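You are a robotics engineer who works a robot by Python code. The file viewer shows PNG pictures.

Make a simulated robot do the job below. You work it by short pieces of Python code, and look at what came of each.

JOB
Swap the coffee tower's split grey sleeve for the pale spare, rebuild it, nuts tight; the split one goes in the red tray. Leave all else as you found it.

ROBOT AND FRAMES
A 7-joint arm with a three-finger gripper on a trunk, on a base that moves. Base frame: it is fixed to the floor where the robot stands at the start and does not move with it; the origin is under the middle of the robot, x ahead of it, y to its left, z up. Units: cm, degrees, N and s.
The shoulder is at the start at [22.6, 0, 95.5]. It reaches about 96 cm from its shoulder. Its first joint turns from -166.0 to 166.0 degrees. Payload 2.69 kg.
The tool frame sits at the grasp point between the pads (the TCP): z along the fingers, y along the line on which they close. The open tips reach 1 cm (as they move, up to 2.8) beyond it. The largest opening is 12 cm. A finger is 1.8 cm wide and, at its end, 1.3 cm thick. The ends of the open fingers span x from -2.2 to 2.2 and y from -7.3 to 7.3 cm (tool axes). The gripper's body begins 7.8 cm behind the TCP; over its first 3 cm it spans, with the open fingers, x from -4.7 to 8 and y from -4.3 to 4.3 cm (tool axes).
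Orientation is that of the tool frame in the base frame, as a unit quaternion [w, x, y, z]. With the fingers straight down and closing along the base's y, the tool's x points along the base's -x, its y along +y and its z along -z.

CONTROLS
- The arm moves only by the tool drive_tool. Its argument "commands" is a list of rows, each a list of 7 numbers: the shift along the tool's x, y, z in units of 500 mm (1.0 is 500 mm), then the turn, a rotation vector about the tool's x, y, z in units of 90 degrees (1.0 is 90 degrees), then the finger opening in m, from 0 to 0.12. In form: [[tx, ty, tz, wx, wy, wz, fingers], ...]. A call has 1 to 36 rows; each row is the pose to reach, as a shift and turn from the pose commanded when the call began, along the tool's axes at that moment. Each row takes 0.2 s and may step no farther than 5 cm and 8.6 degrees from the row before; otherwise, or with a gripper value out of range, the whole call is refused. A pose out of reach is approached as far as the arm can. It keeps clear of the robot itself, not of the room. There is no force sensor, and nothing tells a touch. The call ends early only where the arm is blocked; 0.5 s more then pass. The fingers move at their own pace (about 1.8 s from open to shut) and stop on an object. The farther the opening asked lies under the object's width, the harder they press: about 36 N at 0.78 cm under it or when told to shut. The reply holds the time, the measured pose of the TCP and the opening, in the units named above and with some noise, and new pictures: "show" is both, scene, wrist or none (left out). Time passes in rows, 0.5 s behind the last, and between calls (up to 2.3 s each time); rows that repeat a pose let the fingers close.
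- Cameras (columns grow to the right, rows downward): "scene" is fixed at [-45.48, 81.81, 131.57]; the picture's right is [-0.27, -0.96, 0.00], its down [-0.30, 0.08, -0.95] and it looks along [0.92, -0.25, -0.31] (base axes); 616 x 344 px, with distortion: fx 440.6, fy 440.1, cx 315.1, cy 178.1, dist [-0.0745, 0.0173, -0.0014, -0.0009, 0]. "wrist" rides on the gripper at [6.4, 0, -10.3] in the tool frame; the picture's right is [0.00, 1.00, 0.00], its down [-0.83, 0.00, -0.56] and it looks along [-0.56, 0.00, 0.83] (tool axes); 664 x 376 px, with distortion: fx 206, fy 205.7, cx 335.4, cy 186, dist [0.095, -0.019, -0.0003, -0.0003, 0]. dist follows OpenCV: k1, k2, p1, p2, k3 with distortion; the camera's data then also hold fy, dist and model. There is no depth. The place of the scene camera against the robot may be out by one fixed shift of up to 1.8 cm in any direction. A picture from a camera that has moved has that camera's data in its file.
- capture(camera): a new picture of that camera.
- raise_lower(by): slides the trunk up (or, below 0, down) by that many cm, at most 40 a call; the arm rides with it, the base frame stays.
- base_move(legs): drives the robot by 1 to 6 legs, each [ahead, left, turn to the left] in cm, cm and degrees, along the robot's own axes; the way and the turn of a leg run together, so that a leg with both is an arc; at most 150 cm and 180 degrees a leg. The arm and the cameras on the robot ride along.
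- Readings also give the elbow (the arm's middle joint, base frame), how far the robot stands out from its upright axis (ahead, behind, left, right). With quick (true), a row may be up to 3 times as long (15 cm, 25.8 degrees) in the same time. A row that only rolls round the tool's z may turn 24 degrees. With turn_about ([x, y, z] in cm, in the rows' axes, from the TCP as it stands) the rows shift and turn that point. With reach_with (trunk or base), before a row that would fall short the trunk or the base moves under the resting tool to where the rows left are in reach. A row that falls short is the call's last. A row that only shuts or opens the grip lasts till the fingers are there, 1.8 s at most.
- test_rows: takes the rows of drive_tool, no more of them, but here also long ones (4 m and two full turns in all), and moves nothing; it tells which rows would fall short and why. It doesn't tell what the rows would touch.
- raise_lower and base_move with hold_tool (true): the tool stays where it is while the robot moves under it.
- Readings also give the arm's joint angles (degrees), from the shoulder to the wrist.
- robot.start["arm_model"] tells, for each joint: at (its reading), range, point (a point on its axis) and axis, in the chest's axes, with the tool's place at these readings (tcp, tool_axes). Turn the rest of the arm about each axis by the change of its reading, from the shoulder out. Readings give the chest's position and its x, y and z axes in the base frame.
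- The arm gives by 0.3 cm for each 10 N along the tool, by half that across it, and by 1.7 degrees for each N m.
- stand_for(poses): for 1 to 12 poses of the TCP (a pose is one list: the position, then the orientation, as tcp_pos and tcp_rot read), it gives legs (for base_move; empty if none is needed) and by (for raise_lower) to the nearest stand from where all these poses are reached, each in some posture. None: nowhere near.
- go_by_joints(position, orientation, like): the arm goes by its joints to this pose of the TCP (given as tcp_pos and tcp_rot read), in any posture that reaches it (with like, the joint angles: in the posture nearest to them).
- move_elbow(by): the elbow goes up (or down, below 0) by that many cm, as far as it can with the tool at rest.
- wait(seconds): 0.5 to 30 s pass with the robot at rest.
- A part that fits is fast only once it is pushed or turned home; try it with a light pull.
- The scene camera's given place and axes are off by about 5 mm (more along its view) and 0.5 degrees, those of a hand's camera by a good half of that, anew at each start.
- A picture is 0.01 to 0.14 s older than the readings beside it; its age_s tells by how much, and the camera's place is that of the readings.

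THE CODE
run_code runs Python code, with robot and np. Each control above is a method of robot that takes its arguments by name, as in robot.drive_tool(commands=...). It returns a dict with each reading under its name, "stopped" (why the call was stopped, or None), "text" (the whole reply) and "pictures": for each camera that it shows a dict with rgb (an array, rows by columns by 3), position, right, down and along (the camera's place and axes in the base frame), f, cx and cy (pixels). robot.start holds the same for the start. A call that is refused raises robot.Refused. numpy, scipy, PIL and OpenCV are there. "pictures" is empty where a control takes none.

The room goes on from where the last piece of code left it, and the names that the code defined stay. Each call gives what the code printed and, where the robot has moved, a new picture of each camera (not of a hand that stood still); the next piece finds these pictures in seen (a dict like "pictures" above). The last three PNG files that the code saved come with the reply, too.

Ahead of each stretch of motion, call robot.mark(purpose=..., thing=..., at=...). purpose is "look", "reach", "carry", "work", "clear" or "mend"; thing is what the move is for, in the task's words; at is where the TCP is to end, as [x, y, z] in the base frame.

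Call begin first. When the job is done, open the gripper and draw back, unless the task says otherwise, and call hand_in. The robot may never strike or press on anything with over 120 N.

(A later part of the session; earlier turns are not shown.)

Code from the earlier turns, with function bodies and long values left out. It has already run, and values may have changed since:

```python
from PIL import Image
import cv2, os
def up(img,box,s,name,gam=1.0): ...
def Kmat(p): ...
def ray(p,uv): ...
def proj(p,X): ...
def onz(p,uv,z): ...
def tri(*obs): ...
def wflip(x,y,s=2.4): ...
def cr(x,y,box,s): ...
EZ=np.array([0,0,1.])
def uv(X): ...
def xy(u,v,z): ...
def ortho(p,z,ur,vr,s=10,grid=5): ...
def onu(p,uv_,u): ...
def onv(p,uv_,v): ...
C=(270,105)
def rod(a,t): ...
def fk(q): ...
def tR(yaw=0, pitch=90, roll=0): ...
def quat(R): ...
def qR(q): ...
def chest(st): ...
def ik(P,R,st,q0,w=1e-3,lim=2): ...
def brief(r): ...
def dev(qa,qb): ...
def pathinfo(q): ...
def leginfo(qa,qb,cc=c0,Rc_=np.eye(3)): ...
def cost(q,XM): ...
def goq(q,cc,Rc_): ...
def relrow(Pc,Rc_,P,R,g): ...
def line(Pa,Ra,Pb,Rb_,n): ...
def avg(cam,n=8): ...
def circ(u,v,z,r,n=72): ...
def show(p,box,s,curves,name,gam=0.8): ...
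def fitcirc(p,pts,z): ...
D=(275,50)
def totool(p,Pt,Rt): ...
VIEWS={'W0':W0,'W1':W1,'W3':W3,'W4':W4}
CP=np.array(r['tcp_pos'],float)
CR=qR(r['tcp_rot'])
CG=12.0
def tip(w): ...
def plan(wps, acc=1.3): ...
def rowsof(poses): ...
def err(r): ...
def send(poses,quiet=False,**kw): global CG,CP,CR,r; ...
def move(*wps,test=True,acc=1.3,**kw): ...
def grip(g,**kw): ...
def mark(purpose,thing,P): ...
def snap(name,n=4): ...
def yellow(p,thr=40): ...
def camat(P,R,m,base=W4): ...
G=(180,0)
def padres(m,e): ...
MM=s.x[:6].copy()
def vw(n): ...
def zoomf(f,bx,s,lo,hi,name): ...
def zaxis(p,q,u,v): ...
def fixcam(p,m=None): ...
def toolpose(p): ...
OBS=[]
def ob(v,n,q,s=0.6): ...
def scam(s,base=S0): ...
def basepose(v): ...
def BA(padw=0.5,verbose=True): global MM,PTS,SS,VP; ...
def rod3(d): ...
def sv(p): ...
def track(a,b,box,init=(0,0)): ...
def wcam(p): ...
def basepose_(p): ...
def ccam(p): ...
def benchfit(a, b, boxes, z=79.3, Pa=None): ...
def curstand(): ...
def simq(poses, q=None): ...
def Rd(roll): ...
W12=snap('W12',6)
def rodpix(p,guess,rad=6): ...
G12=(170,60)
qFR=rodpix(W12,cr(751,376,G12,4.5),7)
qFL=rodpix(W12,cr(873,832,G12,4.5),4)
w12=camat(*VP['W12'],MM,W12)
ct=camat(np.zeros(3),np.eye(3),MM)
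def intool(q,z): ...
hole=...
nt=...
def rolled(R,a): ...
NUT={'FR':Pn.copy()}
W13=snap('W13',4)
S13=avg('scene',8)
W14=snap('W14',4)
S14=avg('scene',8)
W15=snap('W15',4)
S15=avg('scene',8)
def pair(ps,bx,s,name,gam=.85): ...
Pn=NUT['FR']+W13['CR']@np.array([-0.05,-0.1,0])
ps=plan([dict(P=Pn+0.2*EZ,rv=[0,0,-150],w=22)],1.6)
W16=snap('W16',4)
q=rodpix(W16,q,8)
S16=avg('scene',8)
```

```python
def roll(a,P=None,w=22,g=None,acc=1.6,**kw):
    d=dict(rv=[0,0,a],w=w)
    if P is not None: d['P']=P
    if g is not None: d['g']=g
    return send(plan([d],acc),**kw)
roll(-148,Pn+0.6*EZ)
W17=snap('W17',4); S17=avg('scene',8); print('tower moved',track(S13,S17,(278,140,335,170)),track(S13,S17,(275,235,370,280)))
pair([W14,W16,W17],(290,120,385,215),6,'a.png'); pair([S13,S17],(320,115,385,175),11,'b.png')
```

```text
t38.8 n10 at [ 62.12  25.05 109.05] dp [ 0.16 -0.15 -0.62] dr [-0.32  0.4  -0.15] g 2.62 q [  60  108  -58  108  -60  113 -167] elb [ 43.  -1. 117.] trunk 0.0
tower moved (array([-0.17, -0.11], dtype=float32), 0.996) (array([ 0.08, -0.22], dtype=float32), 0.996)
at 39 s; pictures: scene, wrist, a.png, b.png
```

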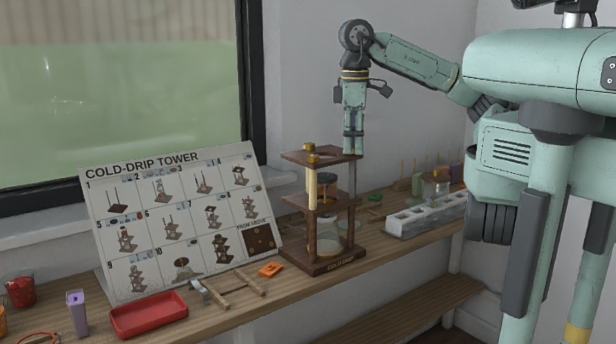

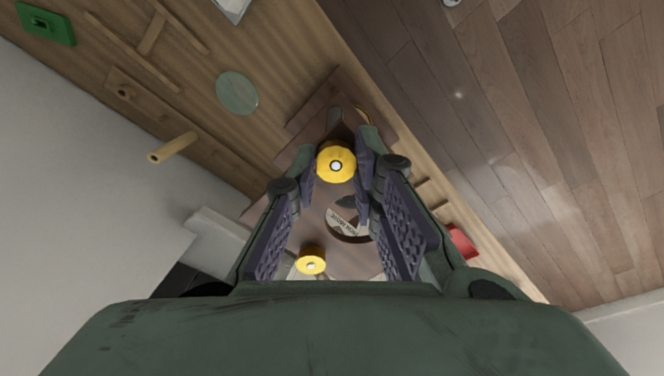

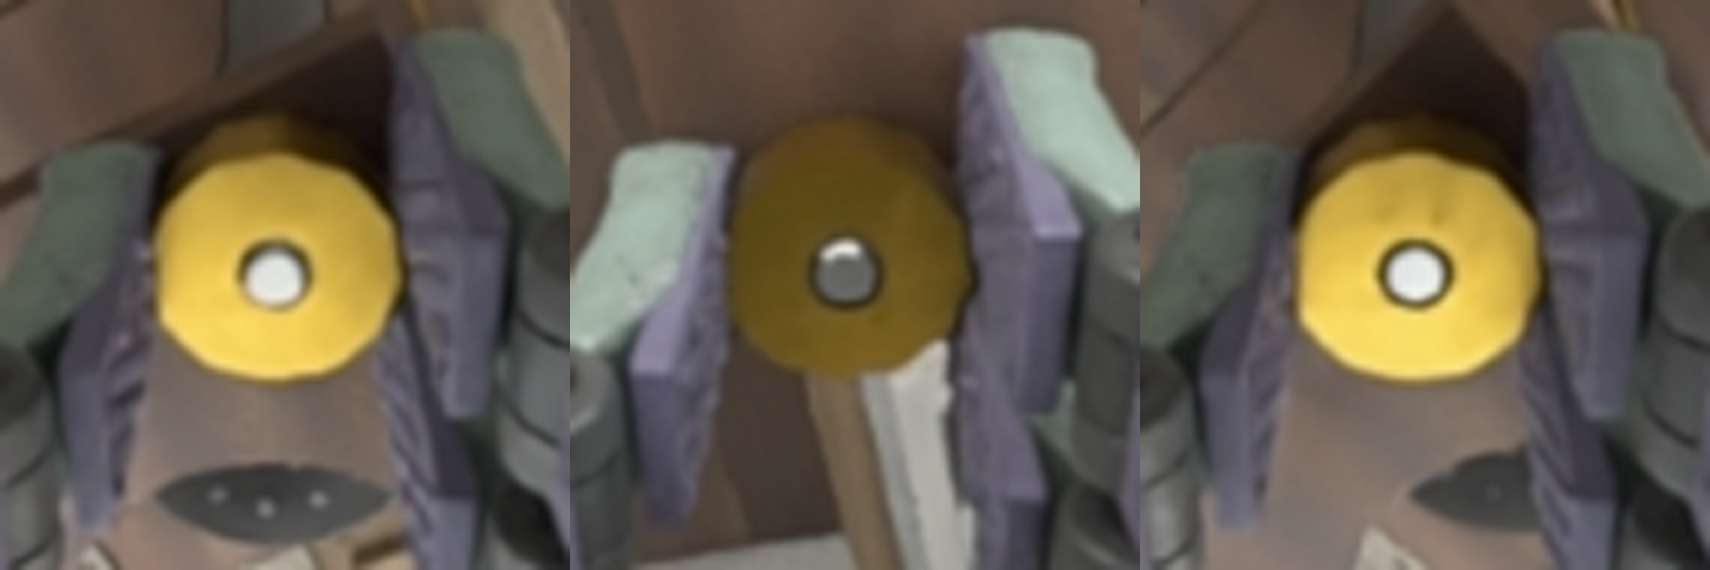

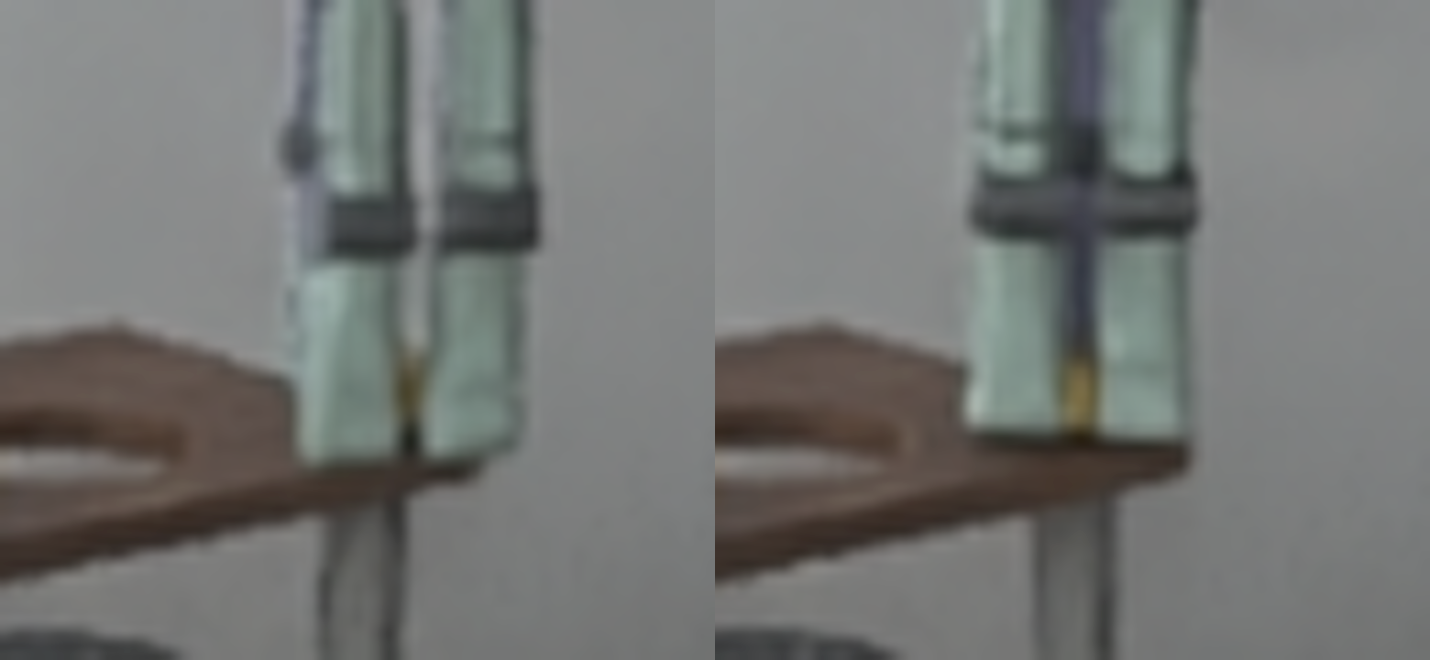

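```python
def Qz(P,dz): return P+dz*EZ
send([(Qz(Pn,0.1),CR,1.9),(Qz(Pn,0.1),CR,4.0),(Qz(Pn,0.1),CR,4.0)])
W18=snap('W18',4); q=rodpix(W18,(335,165),8); print('open: rod in tool',q,intool(q,1.55))
roll(337,w=23)
W19=snap('W19',4); q=rodpix(W19,(335,165),8); print('open: rod in tool',q,intool(q,1.55))
S19=avg('scene',8); print('tower moved',track(S13,S19,(278,140,335,170)),track(S13,S19,(275,235,370,280)))
pair([W13,W18,W19],(290,120,385,215),6,'a.png')
```

```text
t39.9 n3 at [ 62.12  25.05 108.55] dp [ 0.13  0.12 -0.05] dr [0.11 0.02 0.1 ] g 4.0 q [  60  108  -58  108  -60  113 -167] elb [ 43.  -1. 117.] trunk 0.0
open: rod in tool [333.44 163.1 ] [ 0.03 -0.14  1.55]
t44.0 n18 at [ 62.12  25.05 108.55] dp [ 0.1   0.17 -0.07] dr [-0.06 -0.15  0.31] g 4.0 q [ 68 121 -65 108 -52 100 162] elb [ 38.  -1. 124.] trunk 0.0
open: rod in tool [333.6 162.4] [ 0.09 -0.13  1.55]
tower moved (array([ 0.02, -0.15], dtype=float32), 0.994) (array([ 0.07, -0.18], dtype=float32), 0.996)
at 44 s; pictures: scene, wrist, a.png
```

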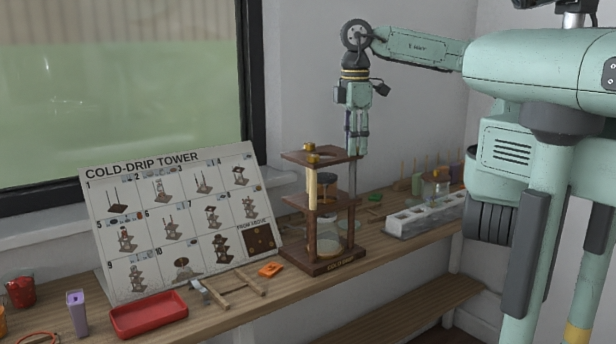

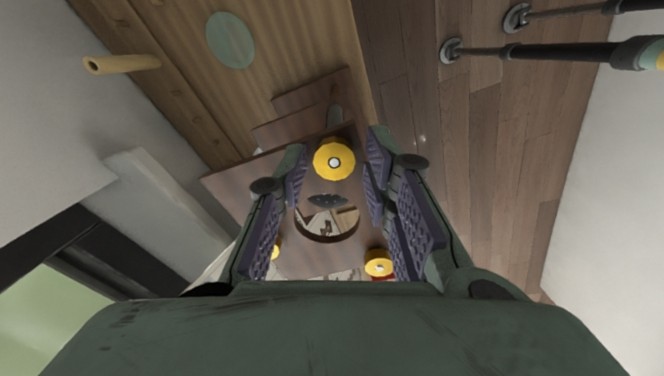

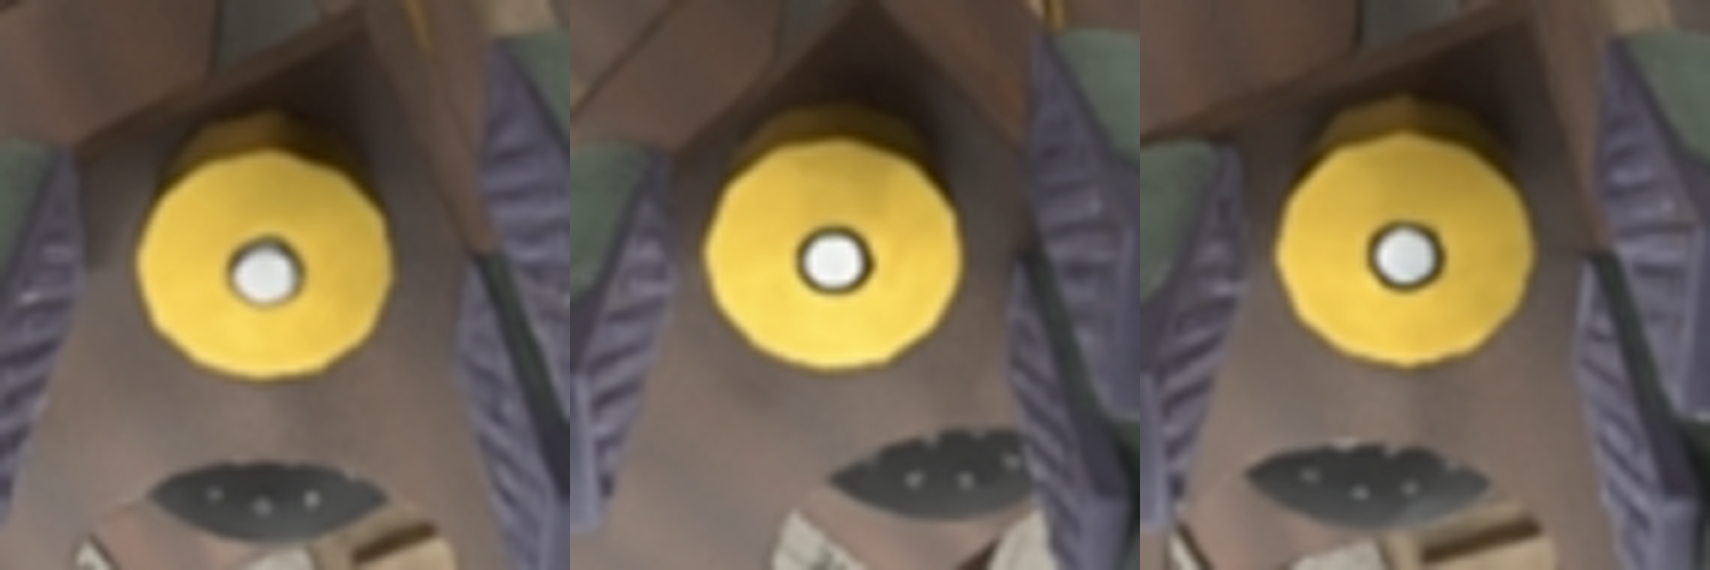

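```python
print(intool((335.35,166.05),1.27), 'ring',[track(S14,s_,(340,68,368,84))[0] for s_ in (S15,S16)])
ZROD=108.45-1.27
def rodoff(p,guess=None):
    z=p['CP'][2]-ZROD; g=proj(ct,[0,0,z])[0] if guess is None else guess
    q=rodpix(p,g,8); q=rodpix(p,q+.5,7); return intool(q,z)*[1,1,0]-[0,-0.01,0],q
o,q=rodoff(W19); print(o,q)
Pn=CP+CR@o; Pn[2]=108.55; NUT['FR']=Pn.copy()
send([(Pn,CR,4.0),(Pn,CR,1.9),(Pn,CR,1.9),(Pn,CR,1.9)])
W20=snap('W20',4); S20=avg('scene',8); print(rodoff(W20),'tower moved',track(S19,S20,(278,140,335,170)),track(S19,S20,(275,235,370,280)))
roll(-337,Qz(Pn,0.3),w=23)
W21=snap('W21',4); S21=avg('scene',8); print(rodoff(W21),'tower moved',track(S19,S21,(278,140,335,170)),track(S19,S21,(275,235,370,280)))
pair([W17,W20,W21],(290,120,385,215),6,'a.png'); pair([S17,S21],(320,115,385,175),11,'b.png')
```

```text
[-0.03 -0.01  1.27] ring [array([-0.51, -0.02], dtype=float32), array([ 0.62, -0.14], dtype=float32)]
[ 0.18 -0.11  0.  ] [333.6 162.4]
t45.5 n4 at [ 62.17  24.84 108.55] dp [ 0.07  0.11 -0.06] dr [-0.12 -0.3   0.14] g 2.64 q [ 69 121 -65 108 -52 100 161] elb [ 38.   0. 123.] trunk 0.0
(array([-0.01,  0.08,  0.  ]), array([336.68, 165.08])) tower moved (array([-0.01,  0.  ], dtype=float32), 1.0) (array([ 0.02, -0.02], dtype=float32), 1.0)
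t49.5 n18 at [ 62.17  24.84 108.85] dp [ 0.1   0.03 -0.19] dr [-0.11 -0.02 -0.08] g 2.64 q [  61  108  -57  108  -61  113 -167] elb [ 43.  -1. 116.] trunk 0.0
(array([-0.13,  0.09,  0.  ]), array([336.74, 164.51])) tower moved (array([-0.01,  0.01], dtype=float32), 1.0) (array([ 0.01, -0.03], dtype=float32), 1.0)
at 49 s; pictures: scene, wrist, a.png, b.png
```

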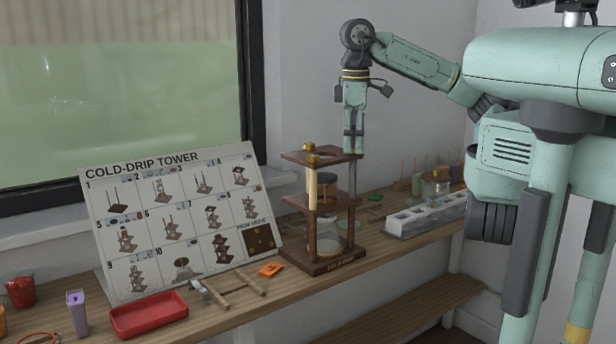

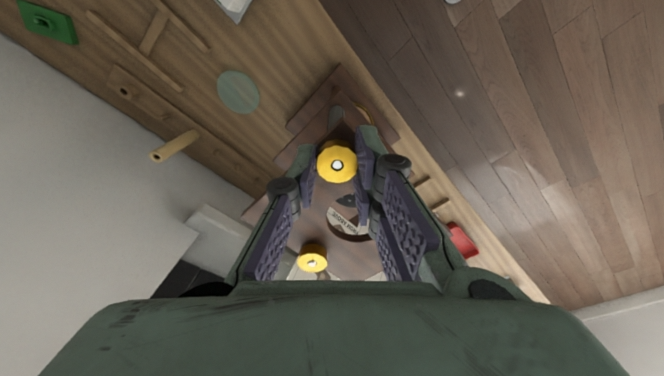

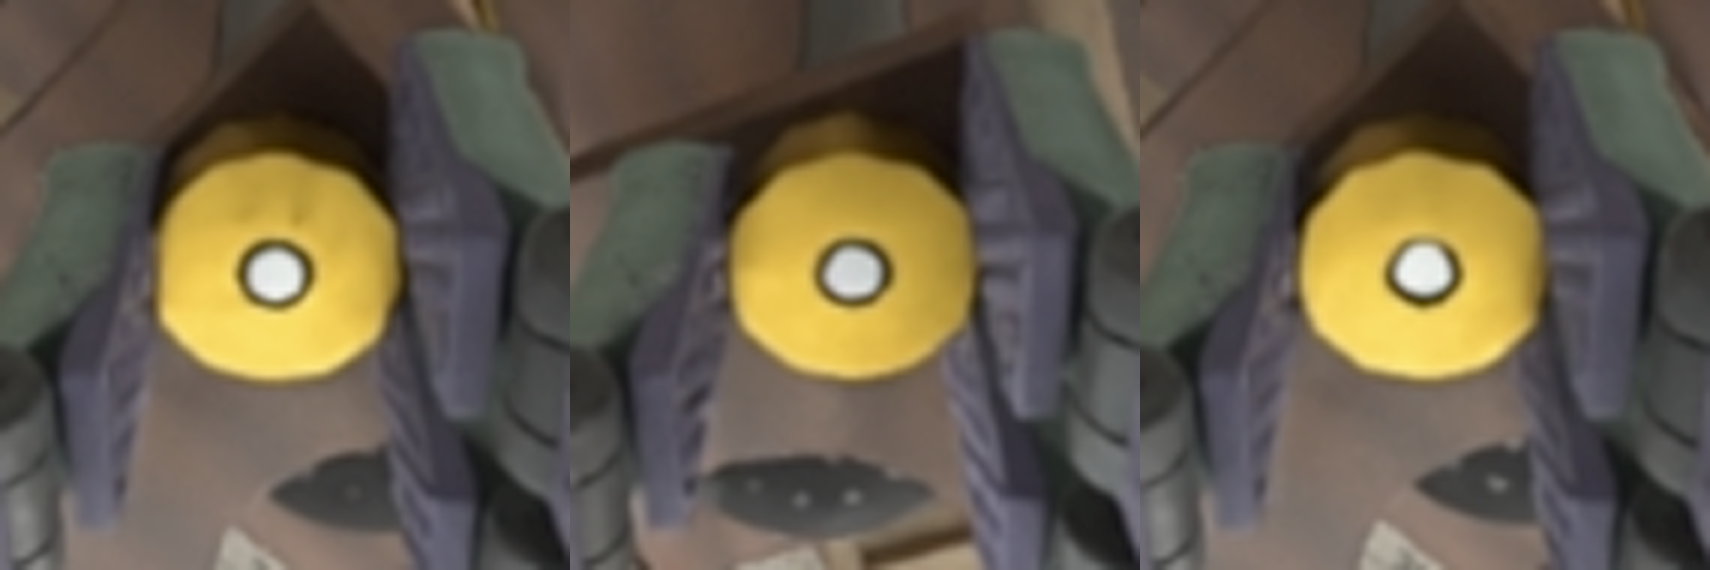

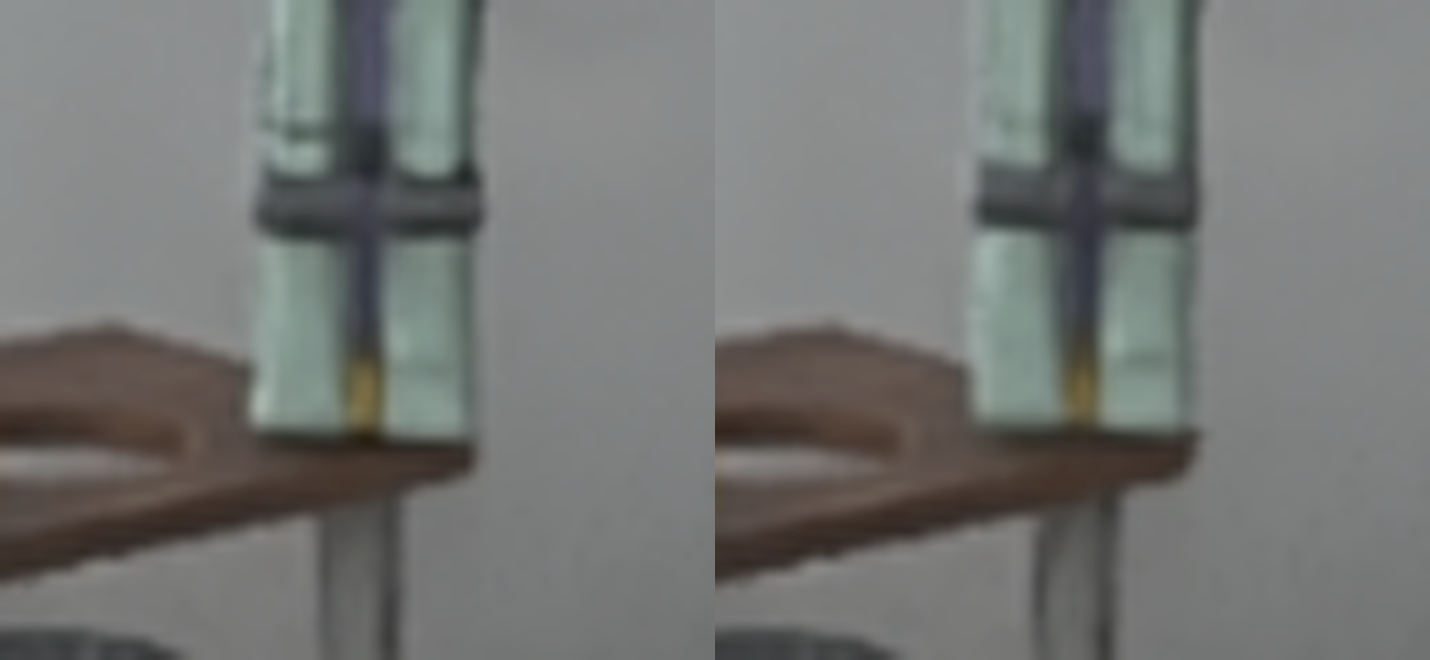

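```python
TB1=(278,140,335,170); TB2=(275,235,370,280)
def towermove(a,b): return np.round(track(a,b,TB2)[0],2)
def stroke_off(key,z,a=342,lift=0.3):
    global Pn
    Pn=NUT[key].copy(); Pn[2]=z
    send([(Pn,CR,1.9),(Pn,CR,4.0)]+[(p,R,4.0) for p,R,g in [(Pn,CR,4.0)]],quiet=True)
    roll(a,w=23,quiet=True)
    w=snap('tmp',3); o,q=rodoff(w); print('offset',o)
    if np.linalg.norm(o)>0.07: Pn=Pn+CR@o*0.8
    NUT[key]=Pn.copy()
    send([(Pn,CR,1.9)]*3,quiet=True)
    wa=snap('tmpa',3); qa=rodoff(wa)[1]
    roll(-a,Qz(Pn,lift),w=23)
    wb=snap('tmpb',3); qb=rodoff(wb,qa)[1]; print('rod row',qa,qb,'rise',round((qa[1]-qb[1])/7.2,2))
    return wa,wb
wa,wb=stroke_off('FR',108.62)
S22=avg('scene',8); print(towermove(S19,S22))
pair([W21,wa,wb],(290,120,385,215),6,'a.png'); pair([S21,S22],(320,115,385,175),11,'b.png')
```

```text
offset [-0.1  -0.03  0.  ]
t60.3 n18 at [ 62.22  24.9  108.92] dp [ 0.1   0.17 -0.32] dr [ 0.02 -0.11  0.17] g 2.59 q [  60  108  -57  108  -61  114 -167] elb [ 43.  -1. 116.] trunk 0.0
rod row [335.87 164.35] [335.84 163.44] rise 0.13
[ 0.01 -0.  ]
at 60 s; pictures: scene, wrist, a.png, b.png
```

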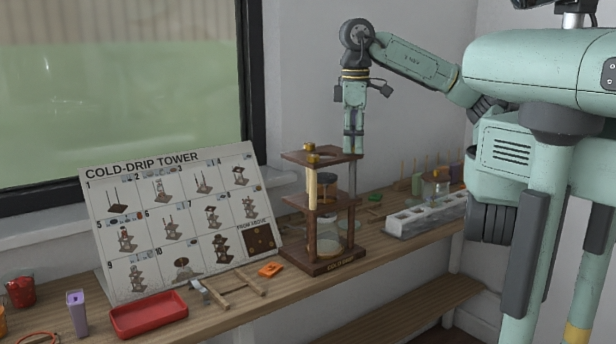

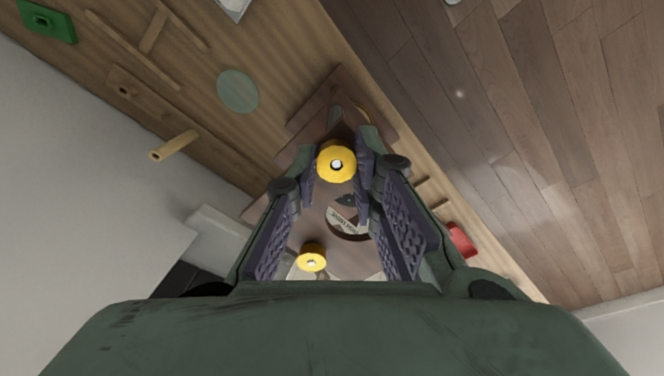

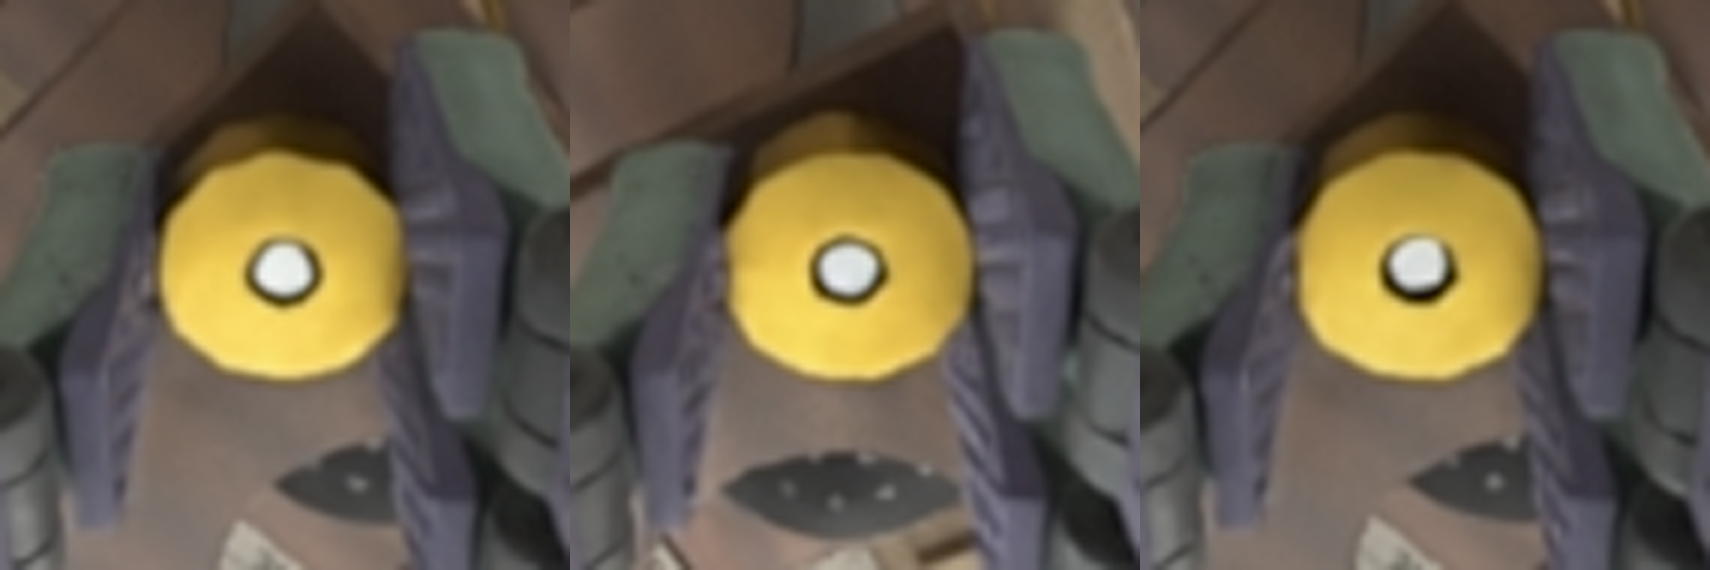

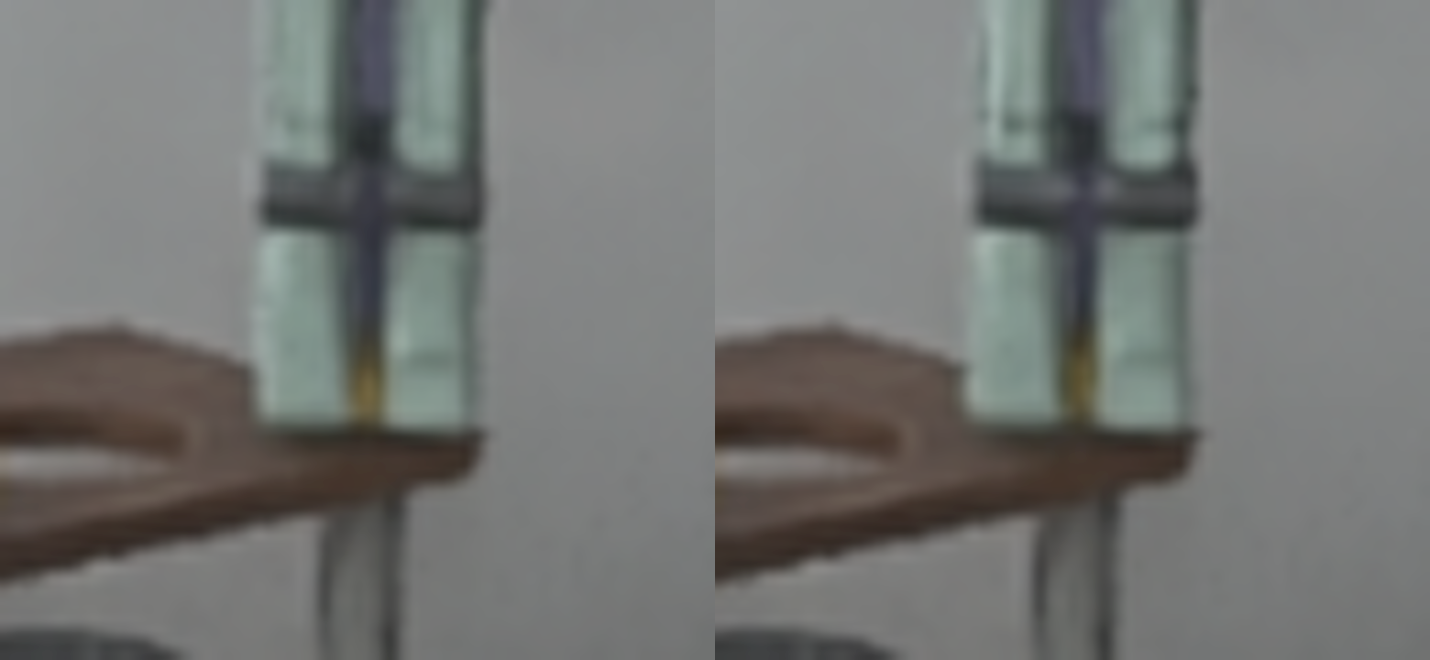

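```python
import time; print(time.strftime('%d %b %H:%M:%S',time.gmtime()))
wa,wb=stroke_off('FR',108.72,lift=0.35)
S23=avg('scene',8); print(towermove(S19,S23))
pair([wa,wb],(290,120,385,215),6,'a.png'); pair([S22,S23],(320,115,385,175),11,'b.png'); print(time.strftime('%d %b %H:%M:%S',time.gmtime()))
```

```text
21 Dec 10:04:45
offset [0.02 0.05 0.  ]
t71.3 n18 at [ 62.22  24.9  109.07] dp [ 0.01  0.03 -0.27] dr [-0.22 -0.05  0.17] g 2.64 q [  60  107  -57  108  -61  114 -167] elb [ 43.  -1. 116.] trunk 0.0
rod row [336.06 163.47] [336.03 162.87] rise 0.08
[ 0.02 -0.01]
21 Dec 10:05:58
at 71 s; pictures: scene, wrist, a.png, b.png
```

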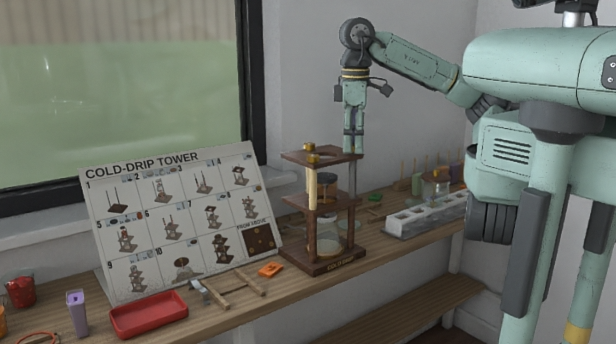

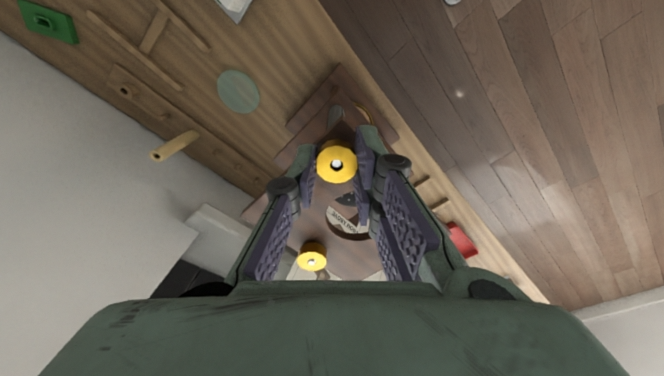

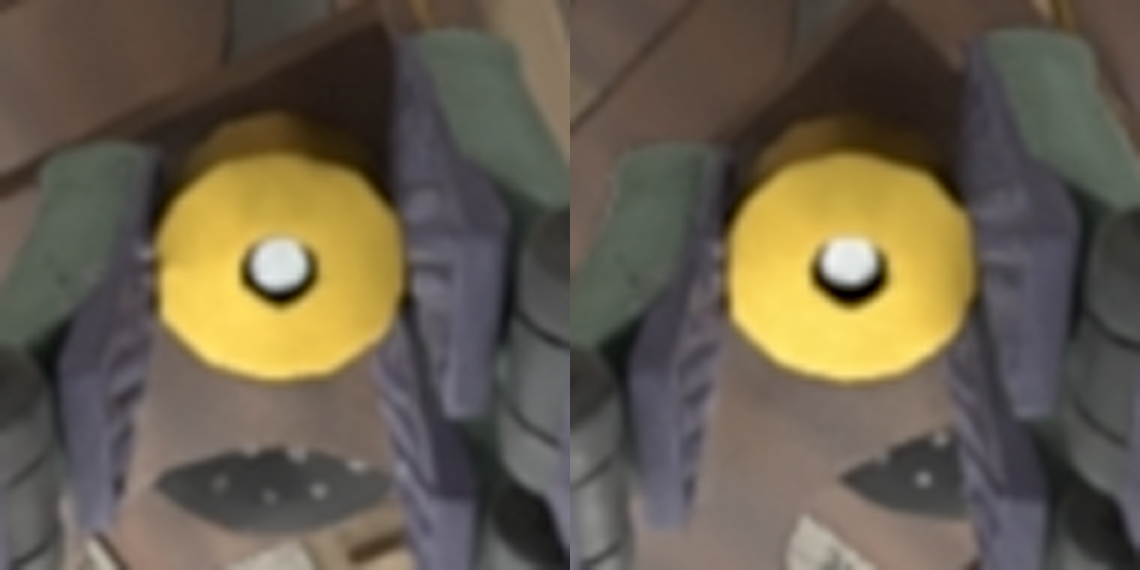

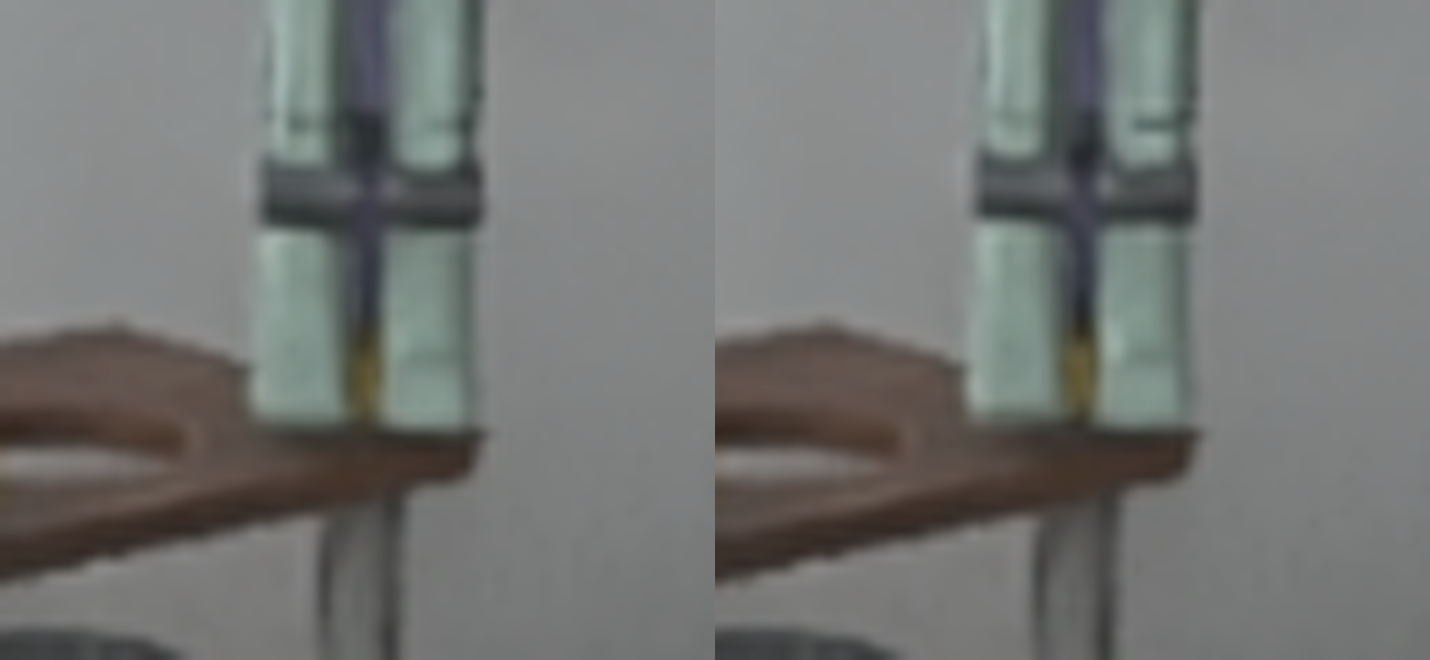

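```python
STEP=np.array([10,19]+[23.8]*12+[19,9.]); CUM=np.cumsum(STEP)/STEP.sum()
def rollrows(P0,P1,R,a,g): return [(P0+(P1-P0)*s,rolled(R,a*s),g) for s in CUM]
def fullstroke(P,dz,a,g=1.9,go=4.0,Pprev=None):
    # let go, wind back, grip, turn by a
    Pp=P if Pprev is None else Pprev
    rows=[(Pp,CR,CG),(Pp,CR,go)]+rollrows(Pp,P,CR,-a,go); Rb_=rows[-1][1]
    rows+=[(P,Rb_,g)]+rollrows(P,Qz(P,dz),Rb_,a,g)
    return send(rows)
def handrise(a,b):
    pc=proj(sv(a),CP+13*EZ)[0]; bx=(int(pc[0])-14,int(pc[1])-16,int(pc[0])+14,int(pc[1])+30)
    d,cc=track(a,b,bx); k=proj(sv(a),CP+11*EZ)[0][1]-proj(sv(a),CP+10*EZ)[0][1]; return round(float(d[1]/k),3)
print(handrise(S21,S22),handrise(S22,S23))
Sprev=S23; z=108.72; nst=4
for k in range(3):
    z+=0.095; P=NUT['FR'].copy(); P[2]=z
    fullstroke(P,0.35,-342); nst+=1
    Sn=avg('scene',4); h=handrise(Sprev,Sn); print('stroke',nst,'rise',h,'tower',towermove(S19,Sn)); Sprev=Sn
    if h>0.2 or h<0.04: break
w=snap('tmp',3); pair([w],(290,120,385,215),6,'a.png'); pair([S23,Sn],(320,115,385,175),11,'b.png')
```

```text
0.027 0.098
t80.0 n35 at [ 62.22  24.9  109.16] dp [ 0.06 -0.01  0.01] dr [-0.2  -0.16  0.17] g 2.64 q [  60  107  -56  107  -61  115 -167] elb [ 43.  -1. 116.] trunk 0.0
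stroke 5 rise 0.399 tower [-0.   -0.01]
at 80 s; pictures: scene, wrist, a.png, b.png
```

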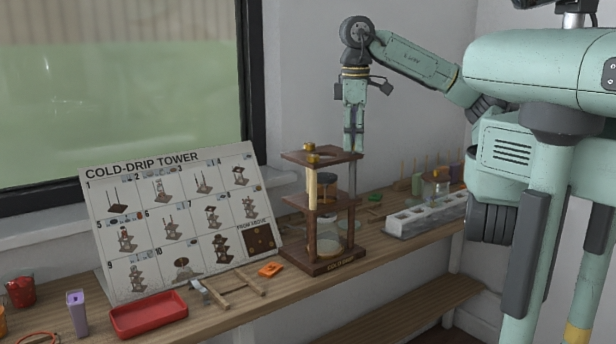

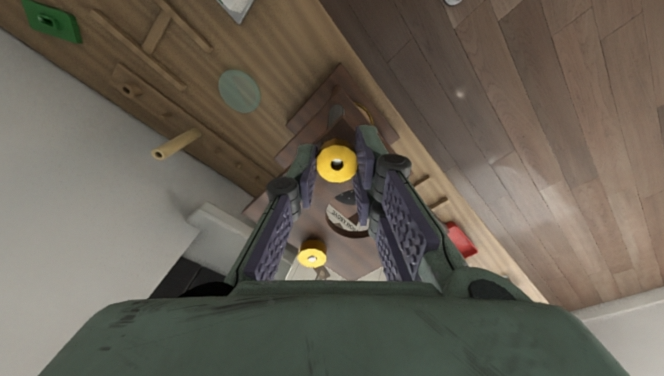

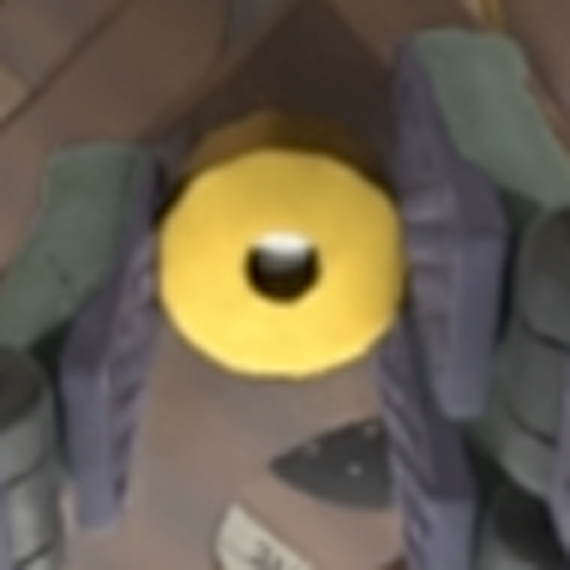

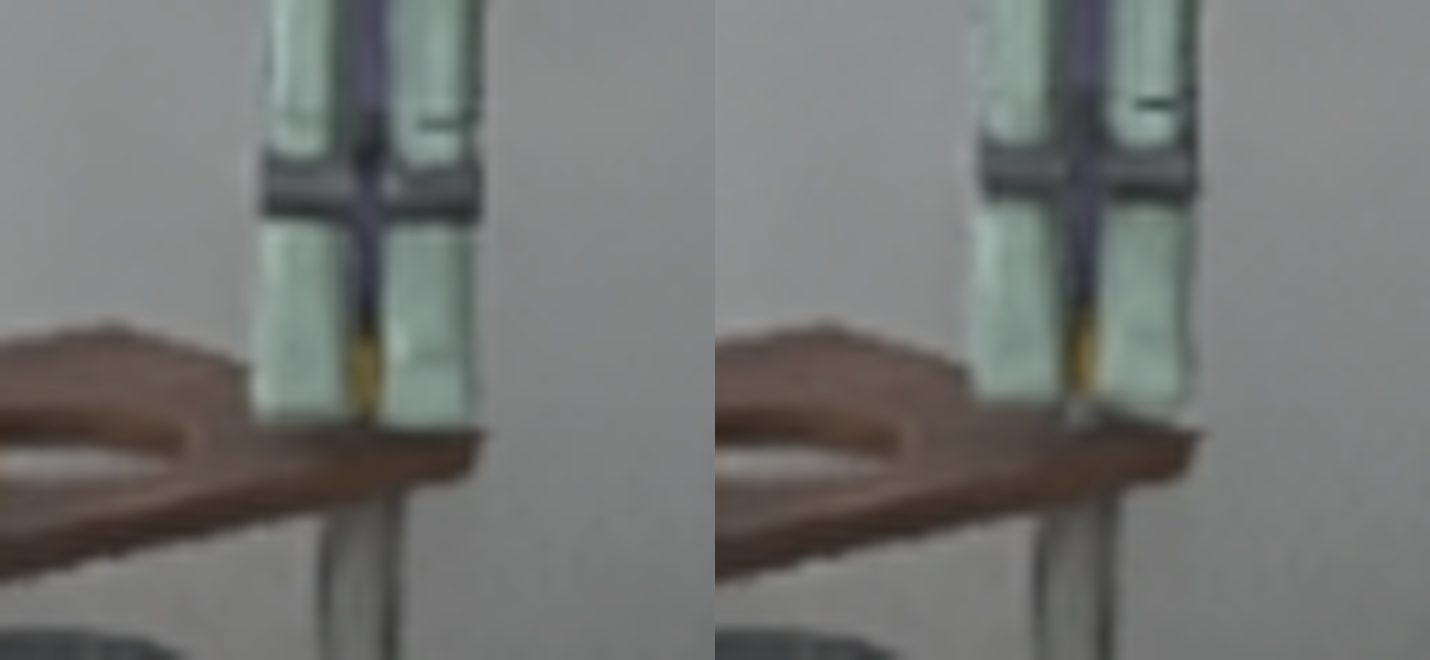

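```python
print('camera dir',uv(CR[:,0]))
NUTREF=W20   # look of a gripped nut
PARK={'FR':xy(59.9,15.3,82.5),'B':xy(68.5,15.3,82.5),'FL':xy(64.2,15.3,82.5)}
P=PARK['FR']
mark('carry','front right brass nut, to the bench',P)
top=CP.copy(); top[2]=112
pk=P.copy(); pk[2]=111.5
wps=[dict(P=top,v=2,b=1.2),dict(P=pk,R=Rd(0),b=5,v=3.5),dict(P=Qz(P,1.5),v=4.2)]
ps=plan(wps); sq=simq(ps); print(len(ps),np.round(sq[-1][0]),np.round(sq[-1][1][3]))
move(*wps)
W22=snap('W22',4)
move(dict(P=P,v=0.8),test=False)
W23=snap('W23',4)
print(benchfit(W22,W23,[(120,60,230,150),(440,20,520,110)]))
up(W22['rgb'],(100,0,600,300),3,'a.png',0.8)
```

```text
camera dir [-0.69 -0.72 -0.  ]
15 [  82.   94.  -85.  128.  -84.   91. -133.] [ 33.  -8. 107.]
t83.3 n15 at [59.9 15.3 84. ] dp [0.12 0.01 0.11] dr [-0.25 -0.07  0.04] g 2.64 q [  82   97  -87  128  -82   88 -134] elb [ 32.  -8. 108.] trunk 0.0
t84.1 n3 at [59.9 15.3 82.5] dp [ 0.3  -0.08 -0.03] dr [-0.11  0.02  0.04] g 2.64 q [  81   96  -89  128  -85   87 -134] elb [ 33.  -9. 108.] trunk 0.0
(array([ 0.03, -0.02,  0.33]), array([-0.01,  0.03, -0.01]), 6.78)
at 84 s; pictures: scene, wrist, a.png
```

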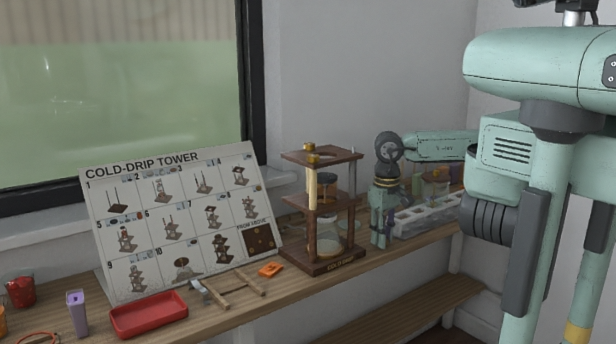

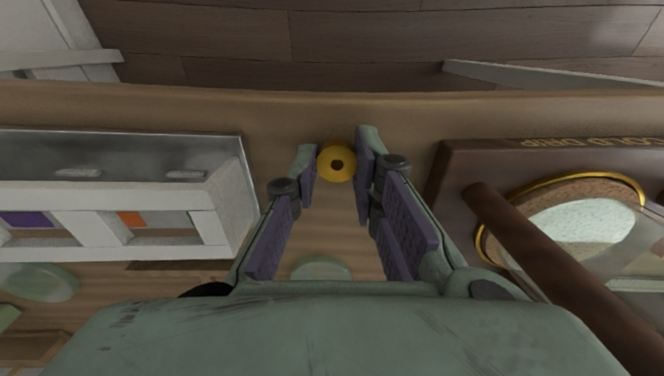

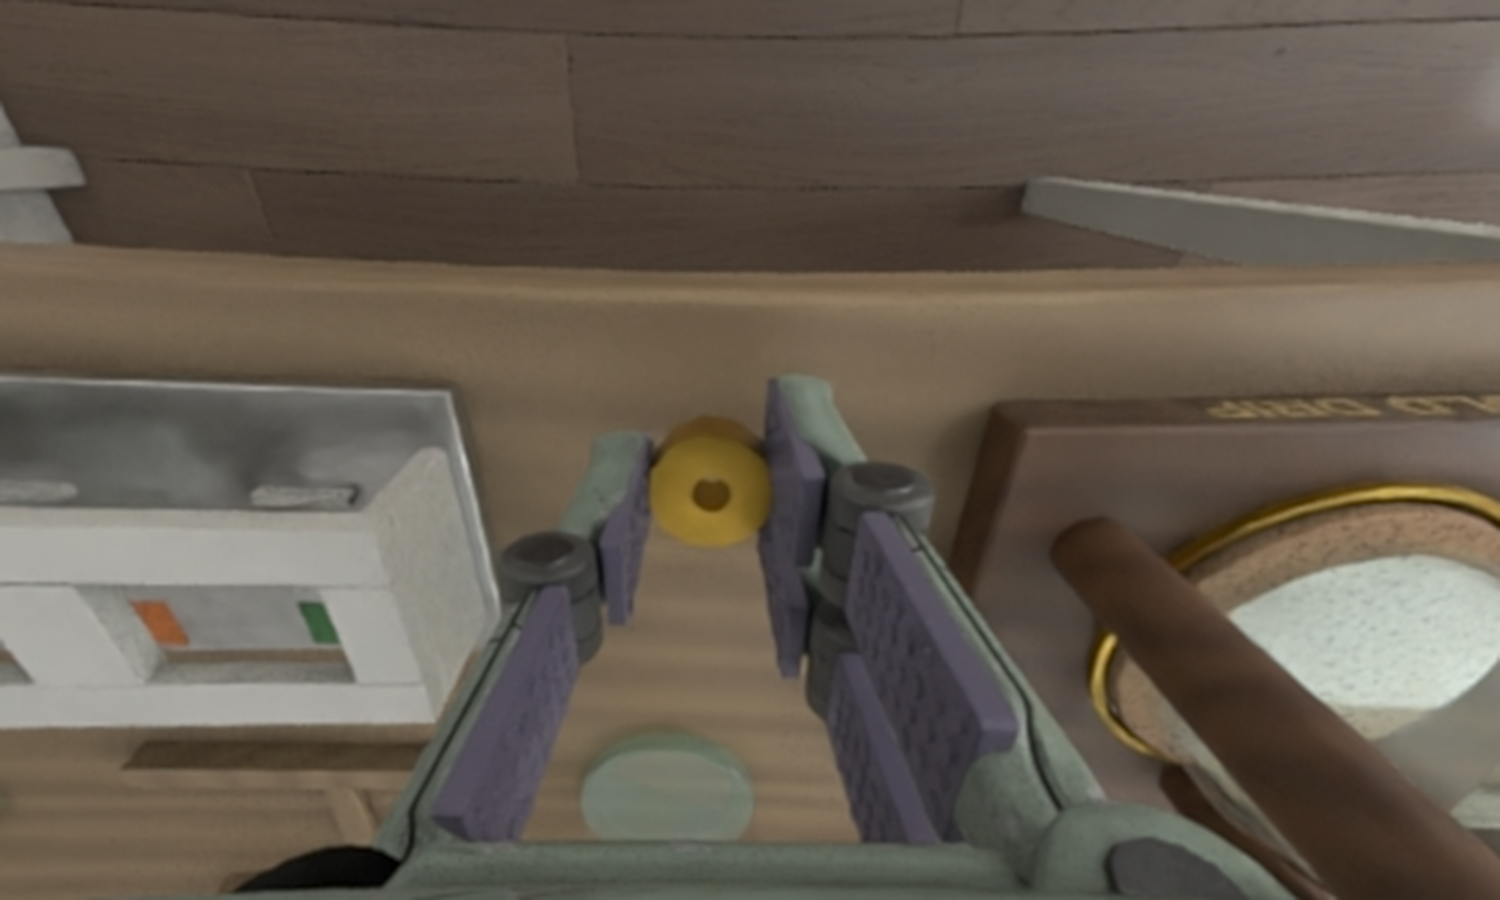

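```python
Sa=avg('scene',4)
move(dict(P=Qz(P,-0.3),v=0.8),test=False)
Sb=avg('scene',4); print('hand came down',handrise(Sa,Sb))
W24=snap('W24',3); print(benchfit(W23,W24,[(10,135,240,160),(450,135,600,150)],79.6),track(W23,W24,(320,145,352,180)))
up(Sb['rgb'],(355,200,420,260),16,'a.png',0.7)
```

```text
t84.7 n1 at [59.9 15.3 82.2] dp [ 0.21  0.06 -0.03] dr [-0.11  0.02  0.04] g 2.64 q [  81   96  -90  128  -85   86 -134] elb [ 33.  -8. 108.] trunk 0.0
hand came down -0.284
(array([ 0.01, -0.  ,  0.02]), array([ 0.,  0., -0.]), 2.34) (array([ 0.06, -0.1 ], dtype=float32), 0.997)
at 85 s; pictures: scene, wrist, a.png
```

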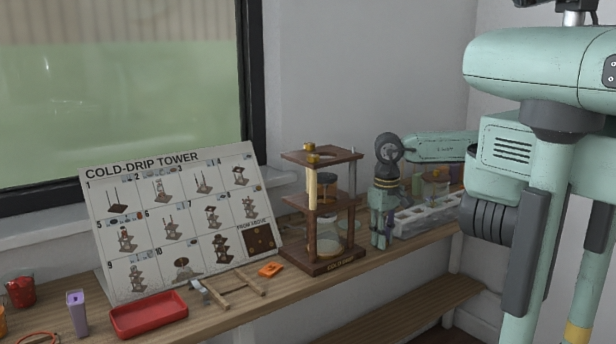

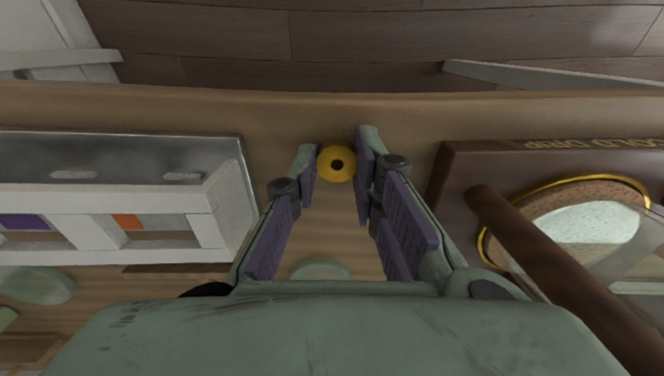

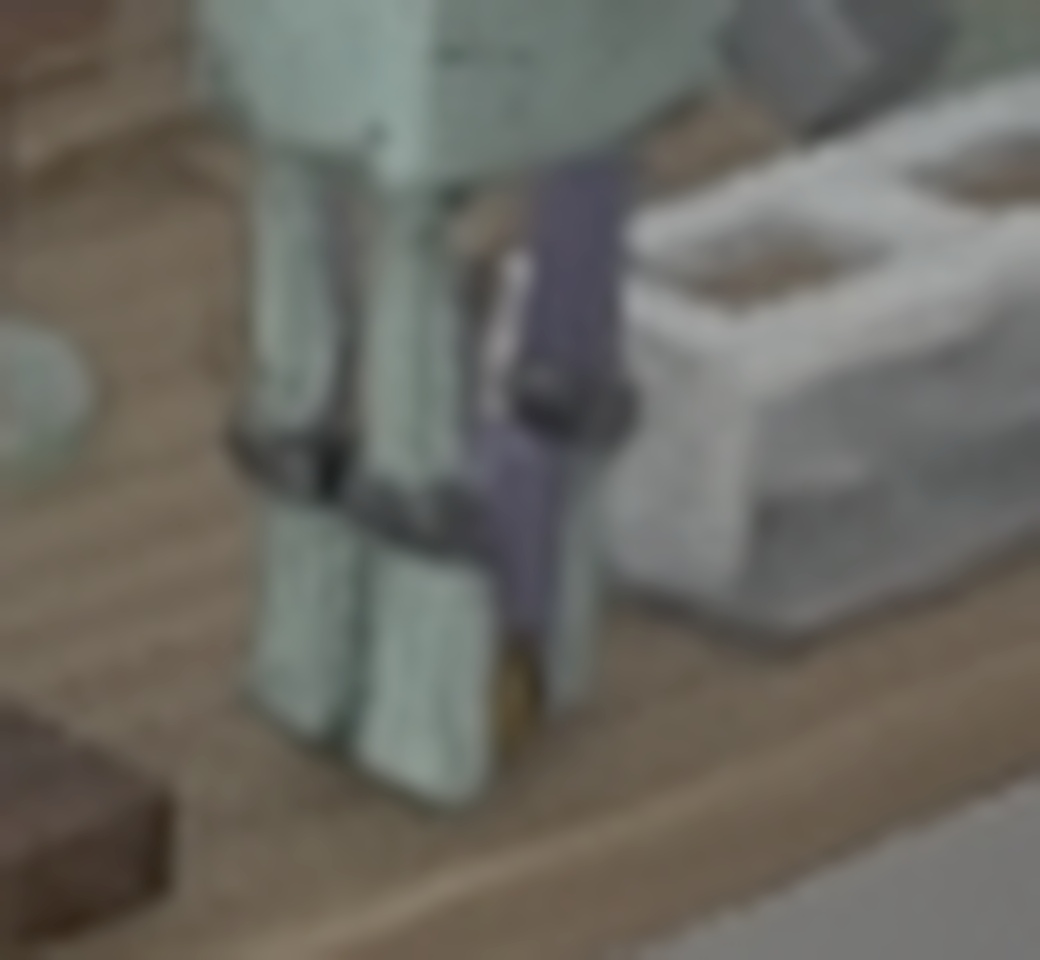

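```python
move(dict(P=Qz(CP,-0.25),v=0.8),test=False)
Sc=avg('scene',4); print('hand came down',handrise(Sb,Sc))
W25=snap('W25',3); print(benchfit(W24,W25,[(10,135,240,160),(450,135,600,150)],79.6),track(W24,W25,(320,145,352,180)))
```

```text
t85.3 n1 at [59.9  15.3  81.95] dp [ 0.08  0.04 -0.11] dr [-0.14 -0.09  0.04] g 2.64 q [  81   96  -90  128  -85   86 -133] elb [ 33.  -9. 107.] trunk 0.0
hand came down -0.289
(array([-0.07,  0.04, -0.01]), array([0.03, 0.06, 0.01]), 3.25) (array([-0.03, -0.07], dtype=float32), 0.996)
at 85 s; pictures: scene, wrist
```

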